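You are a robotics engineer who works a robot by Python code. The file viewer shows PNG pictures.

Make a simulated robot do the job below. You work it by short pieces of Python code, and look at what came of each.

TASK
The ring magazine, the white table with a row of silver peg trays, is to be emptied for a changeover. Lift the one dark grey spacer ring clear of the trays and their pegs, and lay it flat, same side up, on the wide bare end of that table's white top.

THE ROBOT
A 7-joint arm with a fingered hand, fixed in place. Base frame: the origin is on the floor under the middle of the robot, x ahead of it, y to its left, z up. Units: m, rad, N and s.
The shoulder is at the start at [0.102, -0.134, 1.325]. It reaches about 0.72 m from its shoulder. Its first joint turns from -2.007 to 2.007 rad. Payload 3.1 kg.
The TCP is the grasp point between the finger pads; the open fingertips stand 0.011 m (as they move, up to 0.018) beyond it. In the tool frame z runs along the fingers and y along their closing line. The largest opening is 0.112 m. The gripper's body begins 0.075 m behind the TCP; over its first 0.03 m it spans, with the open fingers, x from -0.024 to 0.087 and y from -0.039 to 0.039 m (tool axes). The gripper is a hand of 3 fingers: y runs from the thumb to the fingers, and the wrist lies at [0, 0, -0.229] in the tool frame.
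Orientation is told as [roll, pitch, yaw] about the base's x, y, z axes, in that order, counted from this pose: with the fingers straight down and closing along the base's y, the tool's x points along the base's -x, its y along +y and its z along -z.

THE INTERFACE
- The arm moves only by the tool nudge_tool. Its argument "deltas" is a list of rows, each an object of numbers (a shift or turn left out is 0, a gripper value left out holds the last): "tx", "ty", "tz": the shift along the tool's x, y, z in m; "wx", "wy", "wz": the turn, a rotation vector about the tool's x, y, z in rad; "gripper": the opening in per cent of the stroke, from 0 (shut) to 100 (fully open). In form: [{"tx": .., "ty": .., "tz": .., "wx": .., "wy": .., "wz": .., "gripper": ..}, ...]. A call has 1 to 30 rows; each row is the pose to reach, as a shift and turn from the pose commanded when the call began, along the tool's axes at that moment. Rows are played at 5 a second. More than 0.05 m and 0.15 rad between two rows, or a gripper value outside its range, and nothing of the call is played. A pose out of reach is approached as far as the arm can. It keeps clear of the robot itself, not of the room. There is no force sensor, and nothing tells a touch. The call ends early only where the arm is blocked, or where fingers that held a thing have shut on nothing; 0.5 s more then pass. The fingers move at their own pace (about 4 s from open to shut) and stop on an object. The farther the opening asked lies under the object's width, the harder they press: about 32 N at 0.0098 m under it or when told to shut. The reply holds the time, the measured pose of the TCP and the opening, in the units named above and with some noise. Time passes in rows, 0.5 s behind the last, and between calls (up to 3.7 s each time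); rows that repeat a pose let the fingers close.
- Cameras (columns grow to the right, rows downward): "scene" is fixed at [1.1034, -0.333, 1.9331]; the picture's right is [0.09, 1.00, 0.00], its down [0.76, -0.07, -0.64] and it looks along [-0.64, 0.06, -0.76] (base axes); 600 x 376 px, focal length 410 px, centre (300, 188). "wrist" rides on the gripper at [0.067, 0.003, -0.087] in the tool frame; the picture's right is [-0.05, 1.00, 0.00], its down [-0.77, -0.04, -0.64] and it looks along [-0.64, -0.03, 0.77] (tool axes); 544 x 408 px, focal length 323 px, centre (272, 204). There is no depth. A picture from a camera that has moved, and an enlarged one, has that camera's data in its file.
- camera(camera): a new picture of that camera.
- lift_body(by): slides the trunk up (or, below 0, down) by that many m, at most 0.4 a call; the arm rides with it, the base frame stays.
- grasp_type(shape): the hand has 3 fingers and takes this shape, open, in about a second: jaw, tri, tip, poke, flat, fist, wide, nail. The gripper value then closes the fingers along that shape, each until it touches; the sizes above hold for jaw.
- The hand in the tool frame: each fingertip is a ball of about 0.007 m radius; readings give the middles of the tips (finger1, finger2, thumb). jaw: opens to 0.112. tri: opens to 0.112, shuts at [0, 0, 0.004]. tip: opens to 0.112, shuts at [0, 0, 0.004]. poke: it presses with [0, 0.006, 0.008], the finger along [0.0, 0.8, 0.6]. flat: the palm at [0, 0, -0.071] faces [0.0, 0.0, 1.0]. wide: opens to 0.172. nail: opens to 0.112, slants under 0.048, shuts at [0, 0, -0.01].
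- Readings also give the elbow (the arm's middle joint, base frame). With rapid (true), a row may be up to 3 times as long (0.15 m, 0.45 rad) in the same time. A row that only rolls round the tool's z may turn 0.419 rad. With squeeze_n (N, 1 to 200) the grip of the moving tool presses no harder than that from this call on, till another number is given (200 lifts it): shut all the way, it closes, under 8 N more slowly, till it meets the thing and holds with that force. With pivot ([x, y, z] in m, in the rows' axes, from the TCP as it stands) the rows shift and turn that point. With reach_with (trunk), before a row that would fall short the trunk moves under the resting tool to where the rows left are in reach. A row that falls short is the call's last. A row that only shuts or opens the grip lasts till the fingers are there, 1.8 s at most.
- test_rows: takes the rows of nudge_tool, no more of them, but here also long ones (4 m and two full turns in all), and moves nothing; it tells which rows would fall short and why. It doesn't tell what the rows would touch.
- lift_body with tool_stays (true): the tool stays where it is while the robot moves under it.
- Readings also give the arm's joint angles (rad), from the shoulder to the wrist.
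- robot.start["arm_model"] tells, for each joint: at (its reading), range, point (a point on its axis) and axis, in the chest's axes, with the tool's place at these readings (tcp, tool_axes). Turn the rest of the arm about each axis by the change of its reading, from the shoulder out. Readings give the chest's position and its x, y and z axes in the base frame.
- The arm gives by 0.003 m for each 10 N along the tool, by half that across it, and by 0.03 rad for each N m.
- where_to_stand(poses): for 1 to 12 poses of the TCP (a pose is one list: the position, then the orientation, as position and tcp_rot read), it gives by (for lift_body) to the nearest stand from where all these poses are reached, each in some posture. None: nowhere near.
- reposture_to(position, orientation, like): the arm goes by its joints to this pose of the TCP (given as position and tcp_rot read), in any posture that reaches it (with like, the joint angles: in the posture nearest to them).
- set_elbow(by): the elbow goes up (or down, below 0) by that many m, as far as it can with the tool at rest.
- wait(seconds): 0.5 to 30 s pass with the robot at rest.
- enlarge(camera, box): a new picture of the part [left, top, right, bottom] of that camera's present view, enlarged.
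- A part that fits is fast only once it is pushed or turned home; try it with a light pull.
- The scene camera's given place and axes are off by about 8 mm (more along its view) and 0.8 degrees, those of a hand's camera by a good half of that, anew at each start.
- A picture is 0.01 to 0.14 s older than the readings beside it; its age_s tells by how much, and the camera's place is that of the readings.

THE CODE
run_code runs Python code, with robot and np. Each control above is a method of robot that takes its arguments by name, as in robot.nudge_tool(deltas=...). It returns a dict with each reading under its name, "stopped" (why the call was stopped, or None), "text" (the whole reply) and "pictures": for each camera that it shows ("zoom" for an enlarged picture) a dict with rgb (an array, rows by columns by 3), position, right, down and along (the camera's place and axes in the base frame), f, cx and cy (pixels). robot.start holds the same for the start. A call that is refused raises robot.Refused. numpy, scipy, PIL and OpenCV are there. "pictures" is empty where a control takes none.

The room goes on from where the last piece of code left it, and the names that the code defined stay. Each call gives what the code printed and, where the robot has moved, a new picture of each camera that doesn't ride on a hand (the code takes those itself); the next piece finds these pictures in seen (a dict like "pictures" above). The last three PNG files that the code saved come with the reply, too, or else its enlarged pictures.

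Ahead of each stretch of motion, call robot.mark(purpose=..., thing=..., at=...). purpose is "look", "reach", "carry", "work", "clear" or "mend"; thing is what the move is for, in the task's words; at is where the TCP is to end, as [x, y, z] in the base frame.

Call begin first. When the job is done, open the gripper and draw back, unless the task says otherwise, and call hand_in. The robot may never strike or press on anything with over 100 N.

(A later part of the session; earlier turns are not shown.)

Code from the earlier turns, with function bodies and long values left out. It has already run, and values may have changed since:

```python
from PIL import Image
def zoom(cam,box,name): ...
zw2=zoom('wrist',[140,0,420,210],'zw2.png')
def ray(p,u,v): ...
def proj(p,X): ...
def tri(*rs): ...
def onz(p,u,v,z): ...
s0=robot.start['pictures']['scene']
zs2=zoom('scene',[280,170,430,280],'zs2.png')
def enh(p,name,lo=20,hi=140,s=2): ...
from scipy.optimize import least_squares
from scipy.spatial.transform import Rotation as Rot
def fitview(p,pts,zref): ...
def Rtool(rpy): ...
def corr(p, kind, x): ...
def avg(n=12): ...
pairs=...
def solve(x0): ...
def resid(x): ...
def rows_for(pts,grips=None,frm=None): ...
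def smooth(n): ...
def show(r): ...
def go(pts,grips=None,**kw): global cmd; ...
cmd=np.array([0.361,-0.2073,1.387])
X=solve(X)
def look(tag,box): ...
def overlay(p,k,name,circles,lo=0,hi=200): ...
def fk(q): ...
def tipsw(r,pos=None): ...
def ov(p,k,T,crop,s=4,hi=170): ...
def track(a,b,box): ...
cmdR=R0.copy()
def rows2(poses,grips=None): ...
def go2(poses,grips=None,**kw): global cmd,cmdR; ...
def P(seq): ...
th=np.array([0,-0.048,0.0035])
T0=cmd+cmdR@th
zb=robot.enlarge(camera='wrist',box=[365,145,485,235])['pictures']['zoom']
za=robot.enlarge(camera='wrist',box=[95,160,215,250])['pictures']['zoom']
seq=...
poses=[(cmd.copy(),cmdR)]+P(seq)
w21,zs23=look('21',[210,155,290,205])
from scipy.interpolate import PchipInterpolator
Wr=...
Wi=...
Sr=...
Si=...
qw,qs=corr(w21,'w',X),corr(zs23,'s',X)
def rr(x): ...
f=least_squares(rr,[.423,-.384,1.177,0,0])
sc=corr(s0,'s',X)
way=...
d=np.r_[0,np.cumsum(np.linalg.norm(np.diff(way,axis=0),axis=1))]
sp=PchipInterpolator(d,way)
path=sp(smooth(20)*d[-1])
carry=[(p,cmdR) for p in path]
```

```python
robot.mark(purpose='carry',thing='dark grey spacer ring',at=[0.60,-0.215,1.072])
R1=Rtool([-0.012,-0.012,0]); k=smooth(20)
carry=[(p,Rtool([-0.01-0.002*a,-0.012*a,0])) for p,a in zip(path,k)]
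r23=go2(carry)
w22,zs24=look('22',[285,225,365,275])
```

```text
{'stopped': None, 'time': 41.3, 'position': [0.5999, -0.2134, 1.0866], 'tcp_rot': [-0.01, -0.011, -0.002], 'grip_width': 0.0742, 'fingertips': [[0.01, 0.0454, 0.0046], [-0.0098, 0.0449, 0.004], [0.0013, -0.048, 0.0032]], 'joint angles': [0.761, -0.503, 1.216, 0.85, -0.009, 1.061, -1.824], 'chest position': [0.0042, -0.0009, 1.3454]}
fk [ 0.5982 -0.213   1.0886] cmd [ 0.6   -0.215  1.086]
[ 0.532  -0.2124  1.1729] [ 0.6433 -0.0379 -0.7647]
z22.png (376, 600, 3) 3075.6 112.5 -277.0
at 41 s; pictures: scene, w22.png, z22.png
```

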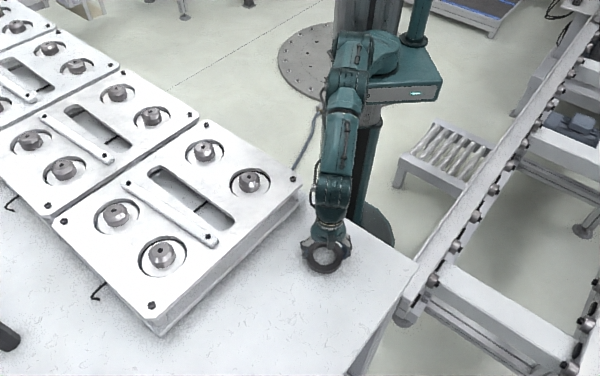

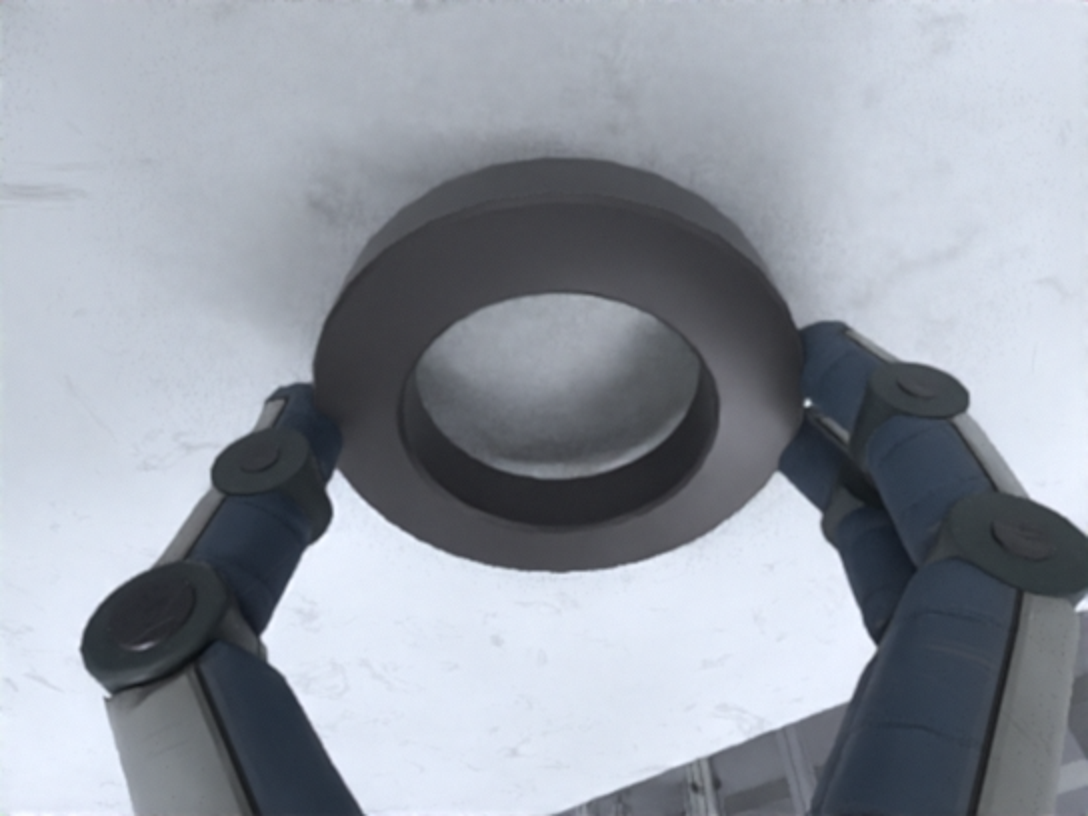

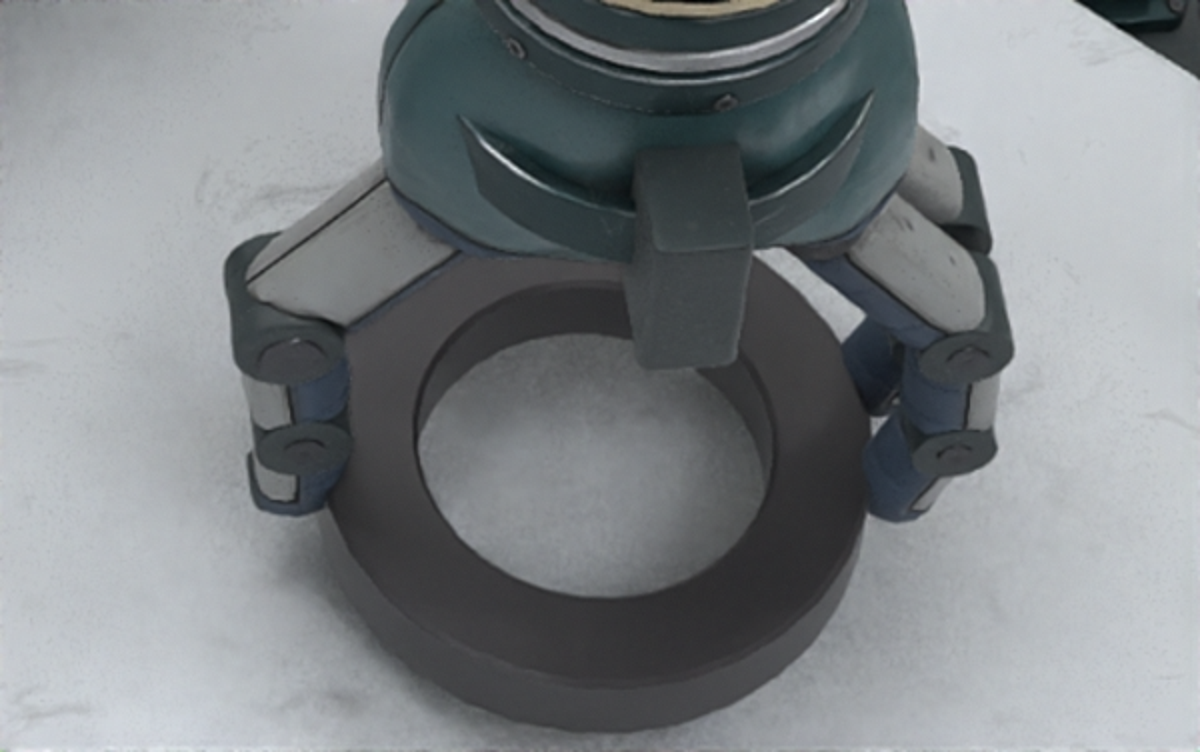

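```python
zz=[]
for i,uv in ((2,(322,203)),(3,(28,191)),(4,(925,262)),(8,(290,0))):
    if i==8: continue
    a,b=pairs[i]; t=tri(ray(corr(zs2,'s',X),a[0]/2,a[1]/2),ray(corr(zw2,'w',X),b[0]/2,b[1]/2),ray(corr(w22,'w',X),uv[0]/2,uv[1]/2)); print(t); zz.append(t[0][2])
zt=float(np.median(zz)); assert abs(zt-1.058)<0.004
zend=zt+0.016-0.0025
robot.mark(purpose='carry',thing='dark grey spacer ring',at=[0.60,-0.215,zend])
c0=cmd.copy()
r24=go2([(np.r_[c0[:2],c0[2]+(zend-c0[2])*k],cmdR) for k in smooth(5)])
w23,zs25=look('23',[285,228,365,278])
```

```text
(array([ 0.5659, -0.2572,  1.0592]), [0.0003, 0.001, 0.0012])
(array([ 0.5606, -0.3122,  1.059 ]), [0.0019, 0.0027, 0.0014])
(array([ 0.5822, -0.1475,  1.0594]), [0.0005, 0.0013, 0.0013])
{'stopped': None, 'time': 42.5, 'position': [0.6005, -0.2138, 1.0752], 'tcp_rot': [-0.009, -0.011, -0.002], 'grip_width': 0.0742, 'fingertips': [[0.01, 0.0454, 0.0046], [-0.0098, 0.0449, 0.004], [0.0013, -0.048, 0.0032]], 'joint angles': [0.784, -0.531, 1.264, 0.805, -0.007, 1.058, -1.82], 'chest position': [0.0033, -0.002, 1.3465]}
fk [ 0.5984 -0.2132  1.0767] cmd [ 0.6    -0.215   1.0727]
[ 0.5338 -0.2116  1.1624] [ 0.6433 -0.0367 -0.7647]
z23.png (376, 600, 3) 3075.6 112.5 -299.5
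at 43 s; pictures: scene, w23.png, z23.png
```

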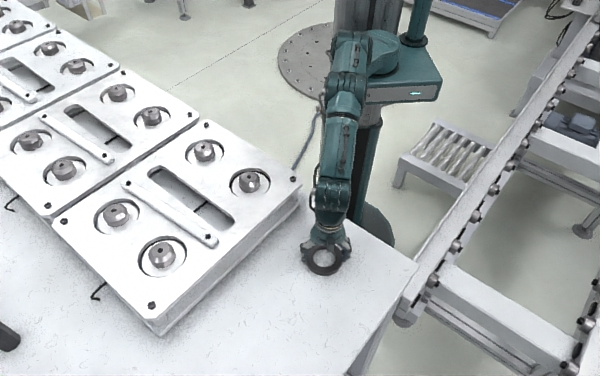

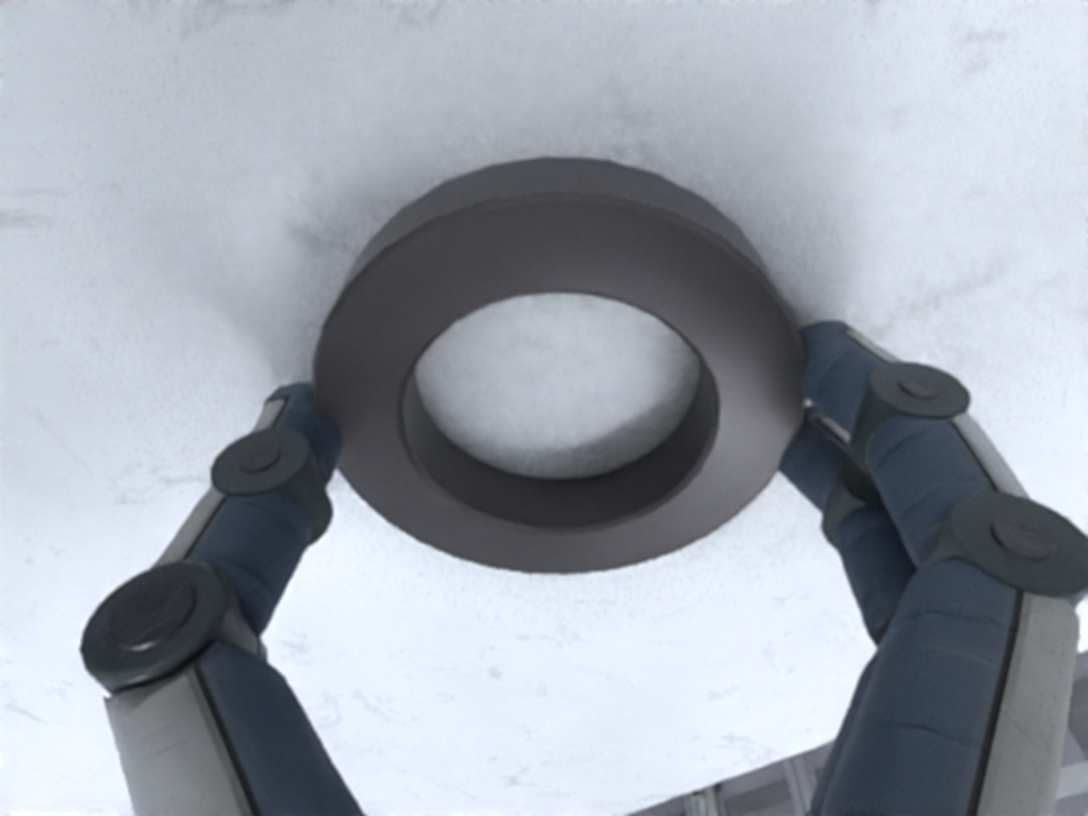

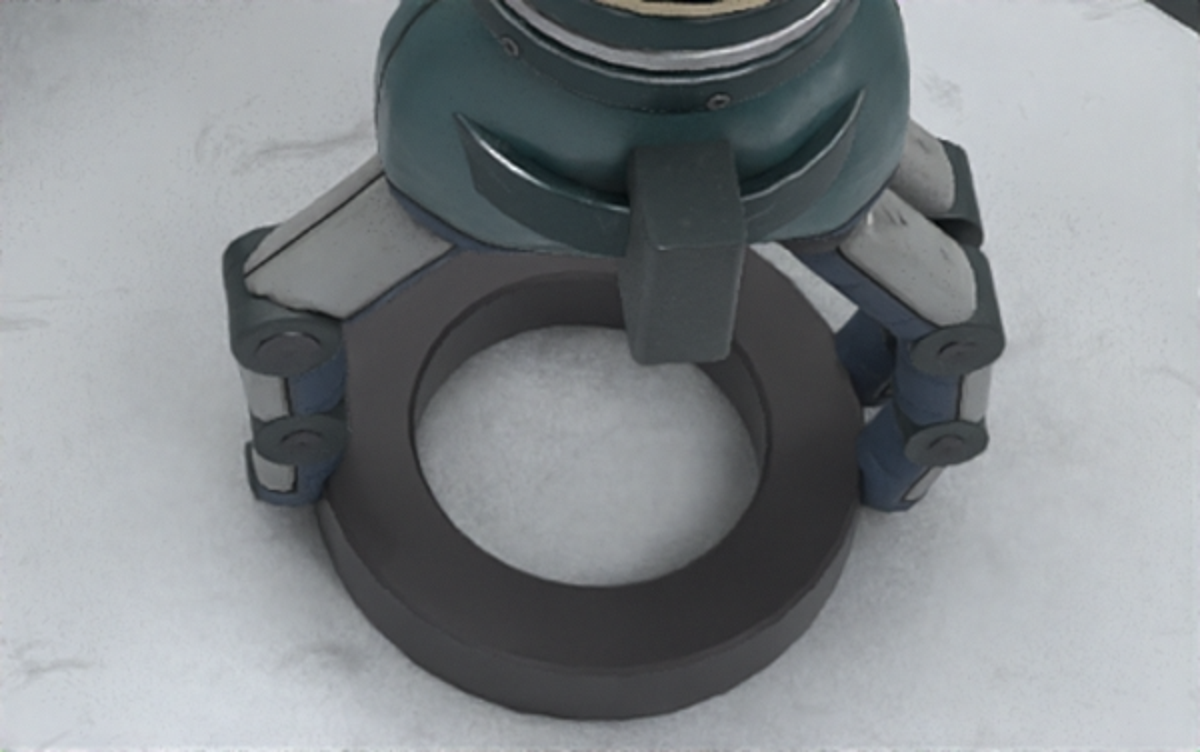

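```python
end=np.array([0.53,-0.205,1.25])
robot.mark(purpose='clear',thing='dark grey spacer ring',at=end.tolist())
c0=cmd.copy()
way=np.array([c0,c0+[0,0,0.03],c0+[-0.008,0.001,0.07],end]); d=np.r_[0,np.cumsum(np.linalg.norm(np.diff(way,axis=0),axis=1))]
path=PchipInterpolator(d,way)(smooth(9)*d[-1])
r25=go2([(c0,cmdR)],[84])
assert r25['grip_width']>0.088
r26=go2([(p,cmdR) for p in path],[84,88,92,96,100,100,100,100,100])
zA=zoom('scene',[270,215,440,321],'zA.png'); zB=zoom('scene',[210,155,290,205],'zB.png')
w=robot.camera(camera='wrist')['pictures']['wrist']; Image.fromarray(w['rgb']).resize((1088,816),Image.BICUBIC).save('wend.png')
```

```text
{'stopped': None, 'time': 43.8, 'position': [0.6014, -0.214, 1.0743], 'tcp_rot': [-0.01, -0.011, -0.002], 'grip_width': 0.093, 'fingertips': [[0.0102, 0.0548, 0.0033], [-0.0093, 0.0543, 0.0046], [0.0002, -0.0552, 0.0028]], 'joint angles': [0.782, -0.527, 1.267, 0.801, -0.009, 1.058, -1.819], 'chest position': [0.0031, -0.0017, 1.3464]}
fk [ 0.5987 -0.2144  1.0762] cmd [ 0.6    -0.215   1.0727]
{'stopped': None, 'time': 46.1, 'position': [0.5297, -0.2046, 1.2502], 'tcp_rot': [-0.01, -0.011, -0.002], 'grip_width': 0.1105, 'fingertips': [[0.0107, 0.0623, 0.0048], [-0.0101, 0.0633, 0.0035], [-0.0001, -0.0634, 0.0028]], 'joint angles': [0.984, -0.77, 0.651, 1.206, -0.009, 1.271, -1.782], 'chest position': [0.0015, 0.0005, 1.3444]}
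fk [ 0.5283 -0.2028  1.2517] cmd [ 0.53  -0.205  1.25 ]
zA.png (376, 600, 3) 1447.3 105.9 -94.4
zB.png (376, 600, 3) 3075.6 675.0 248.0
at 46 s; pictures: scene, zA.png, zB.png, wend.png
```

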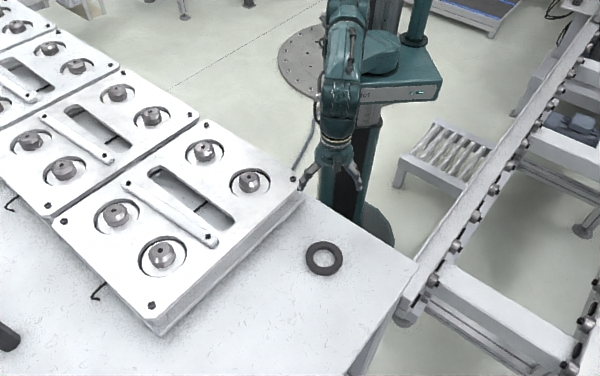

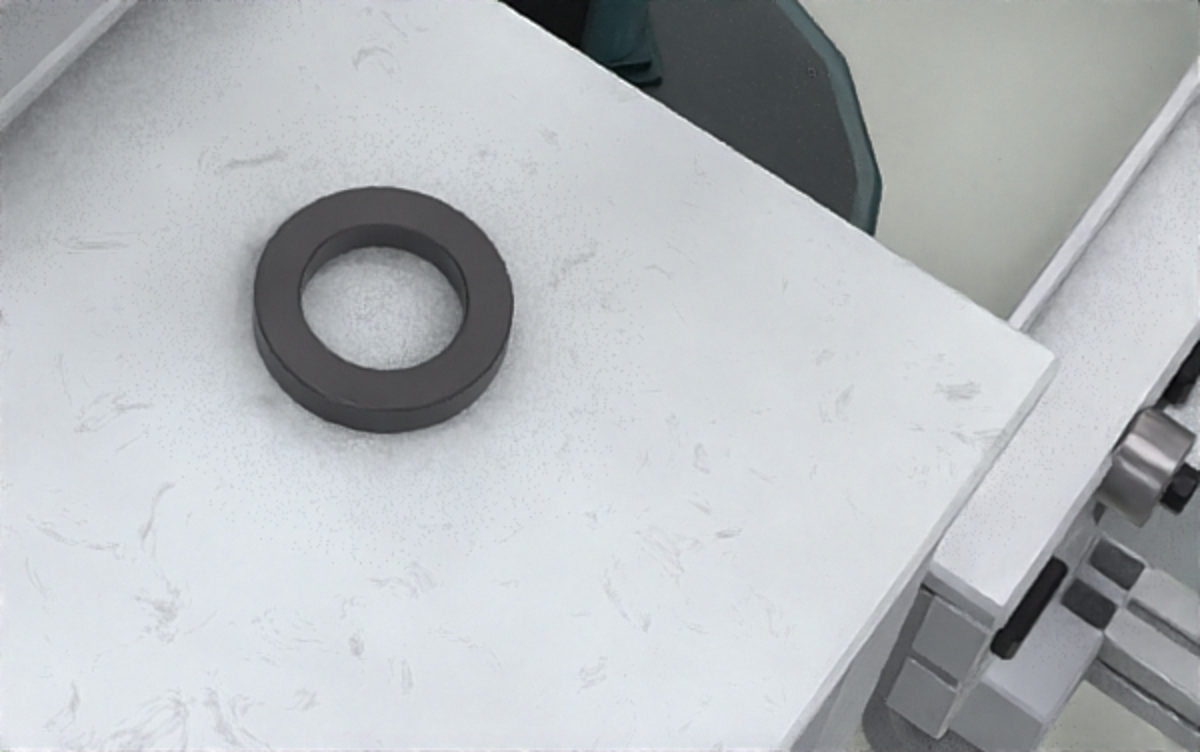

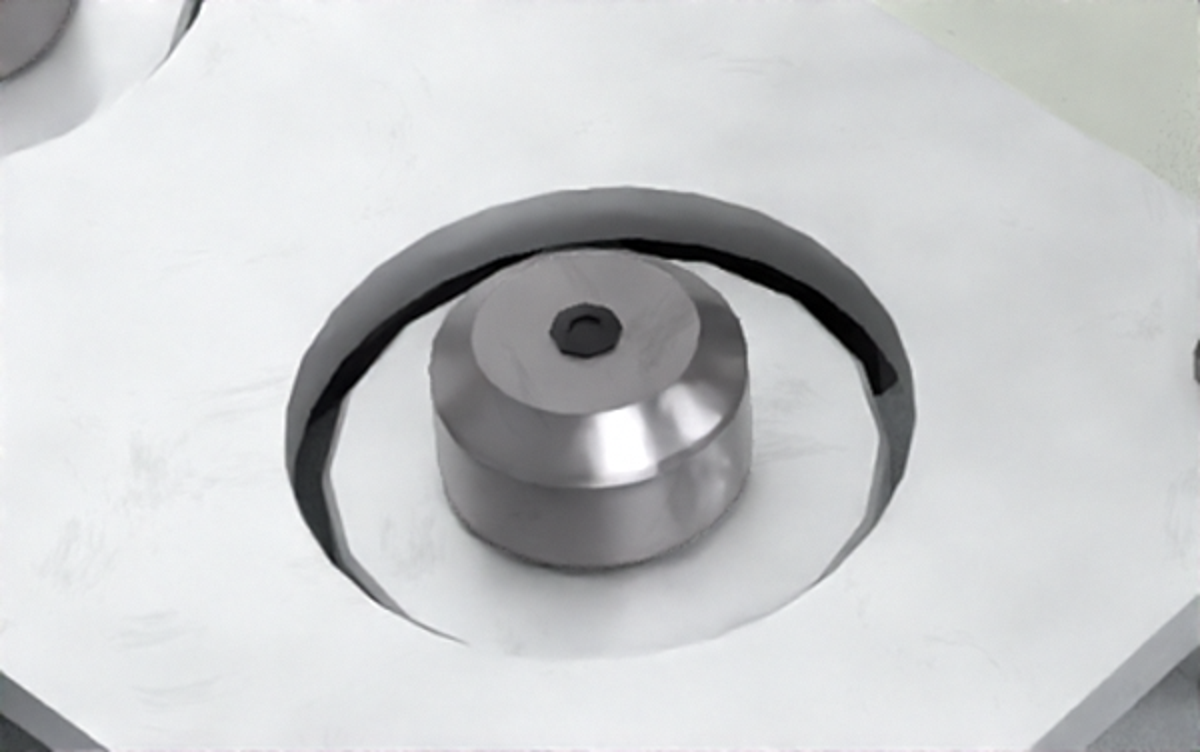

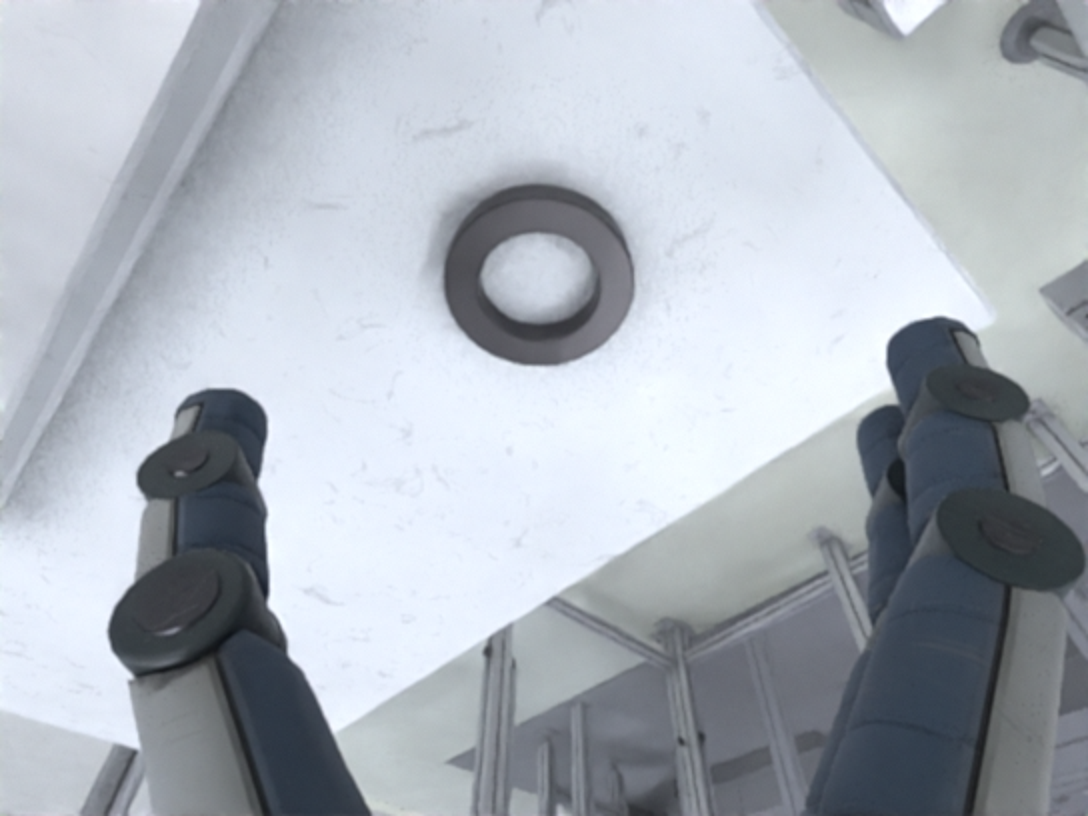

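Request:
hand_in()

```text
Handed in.
```

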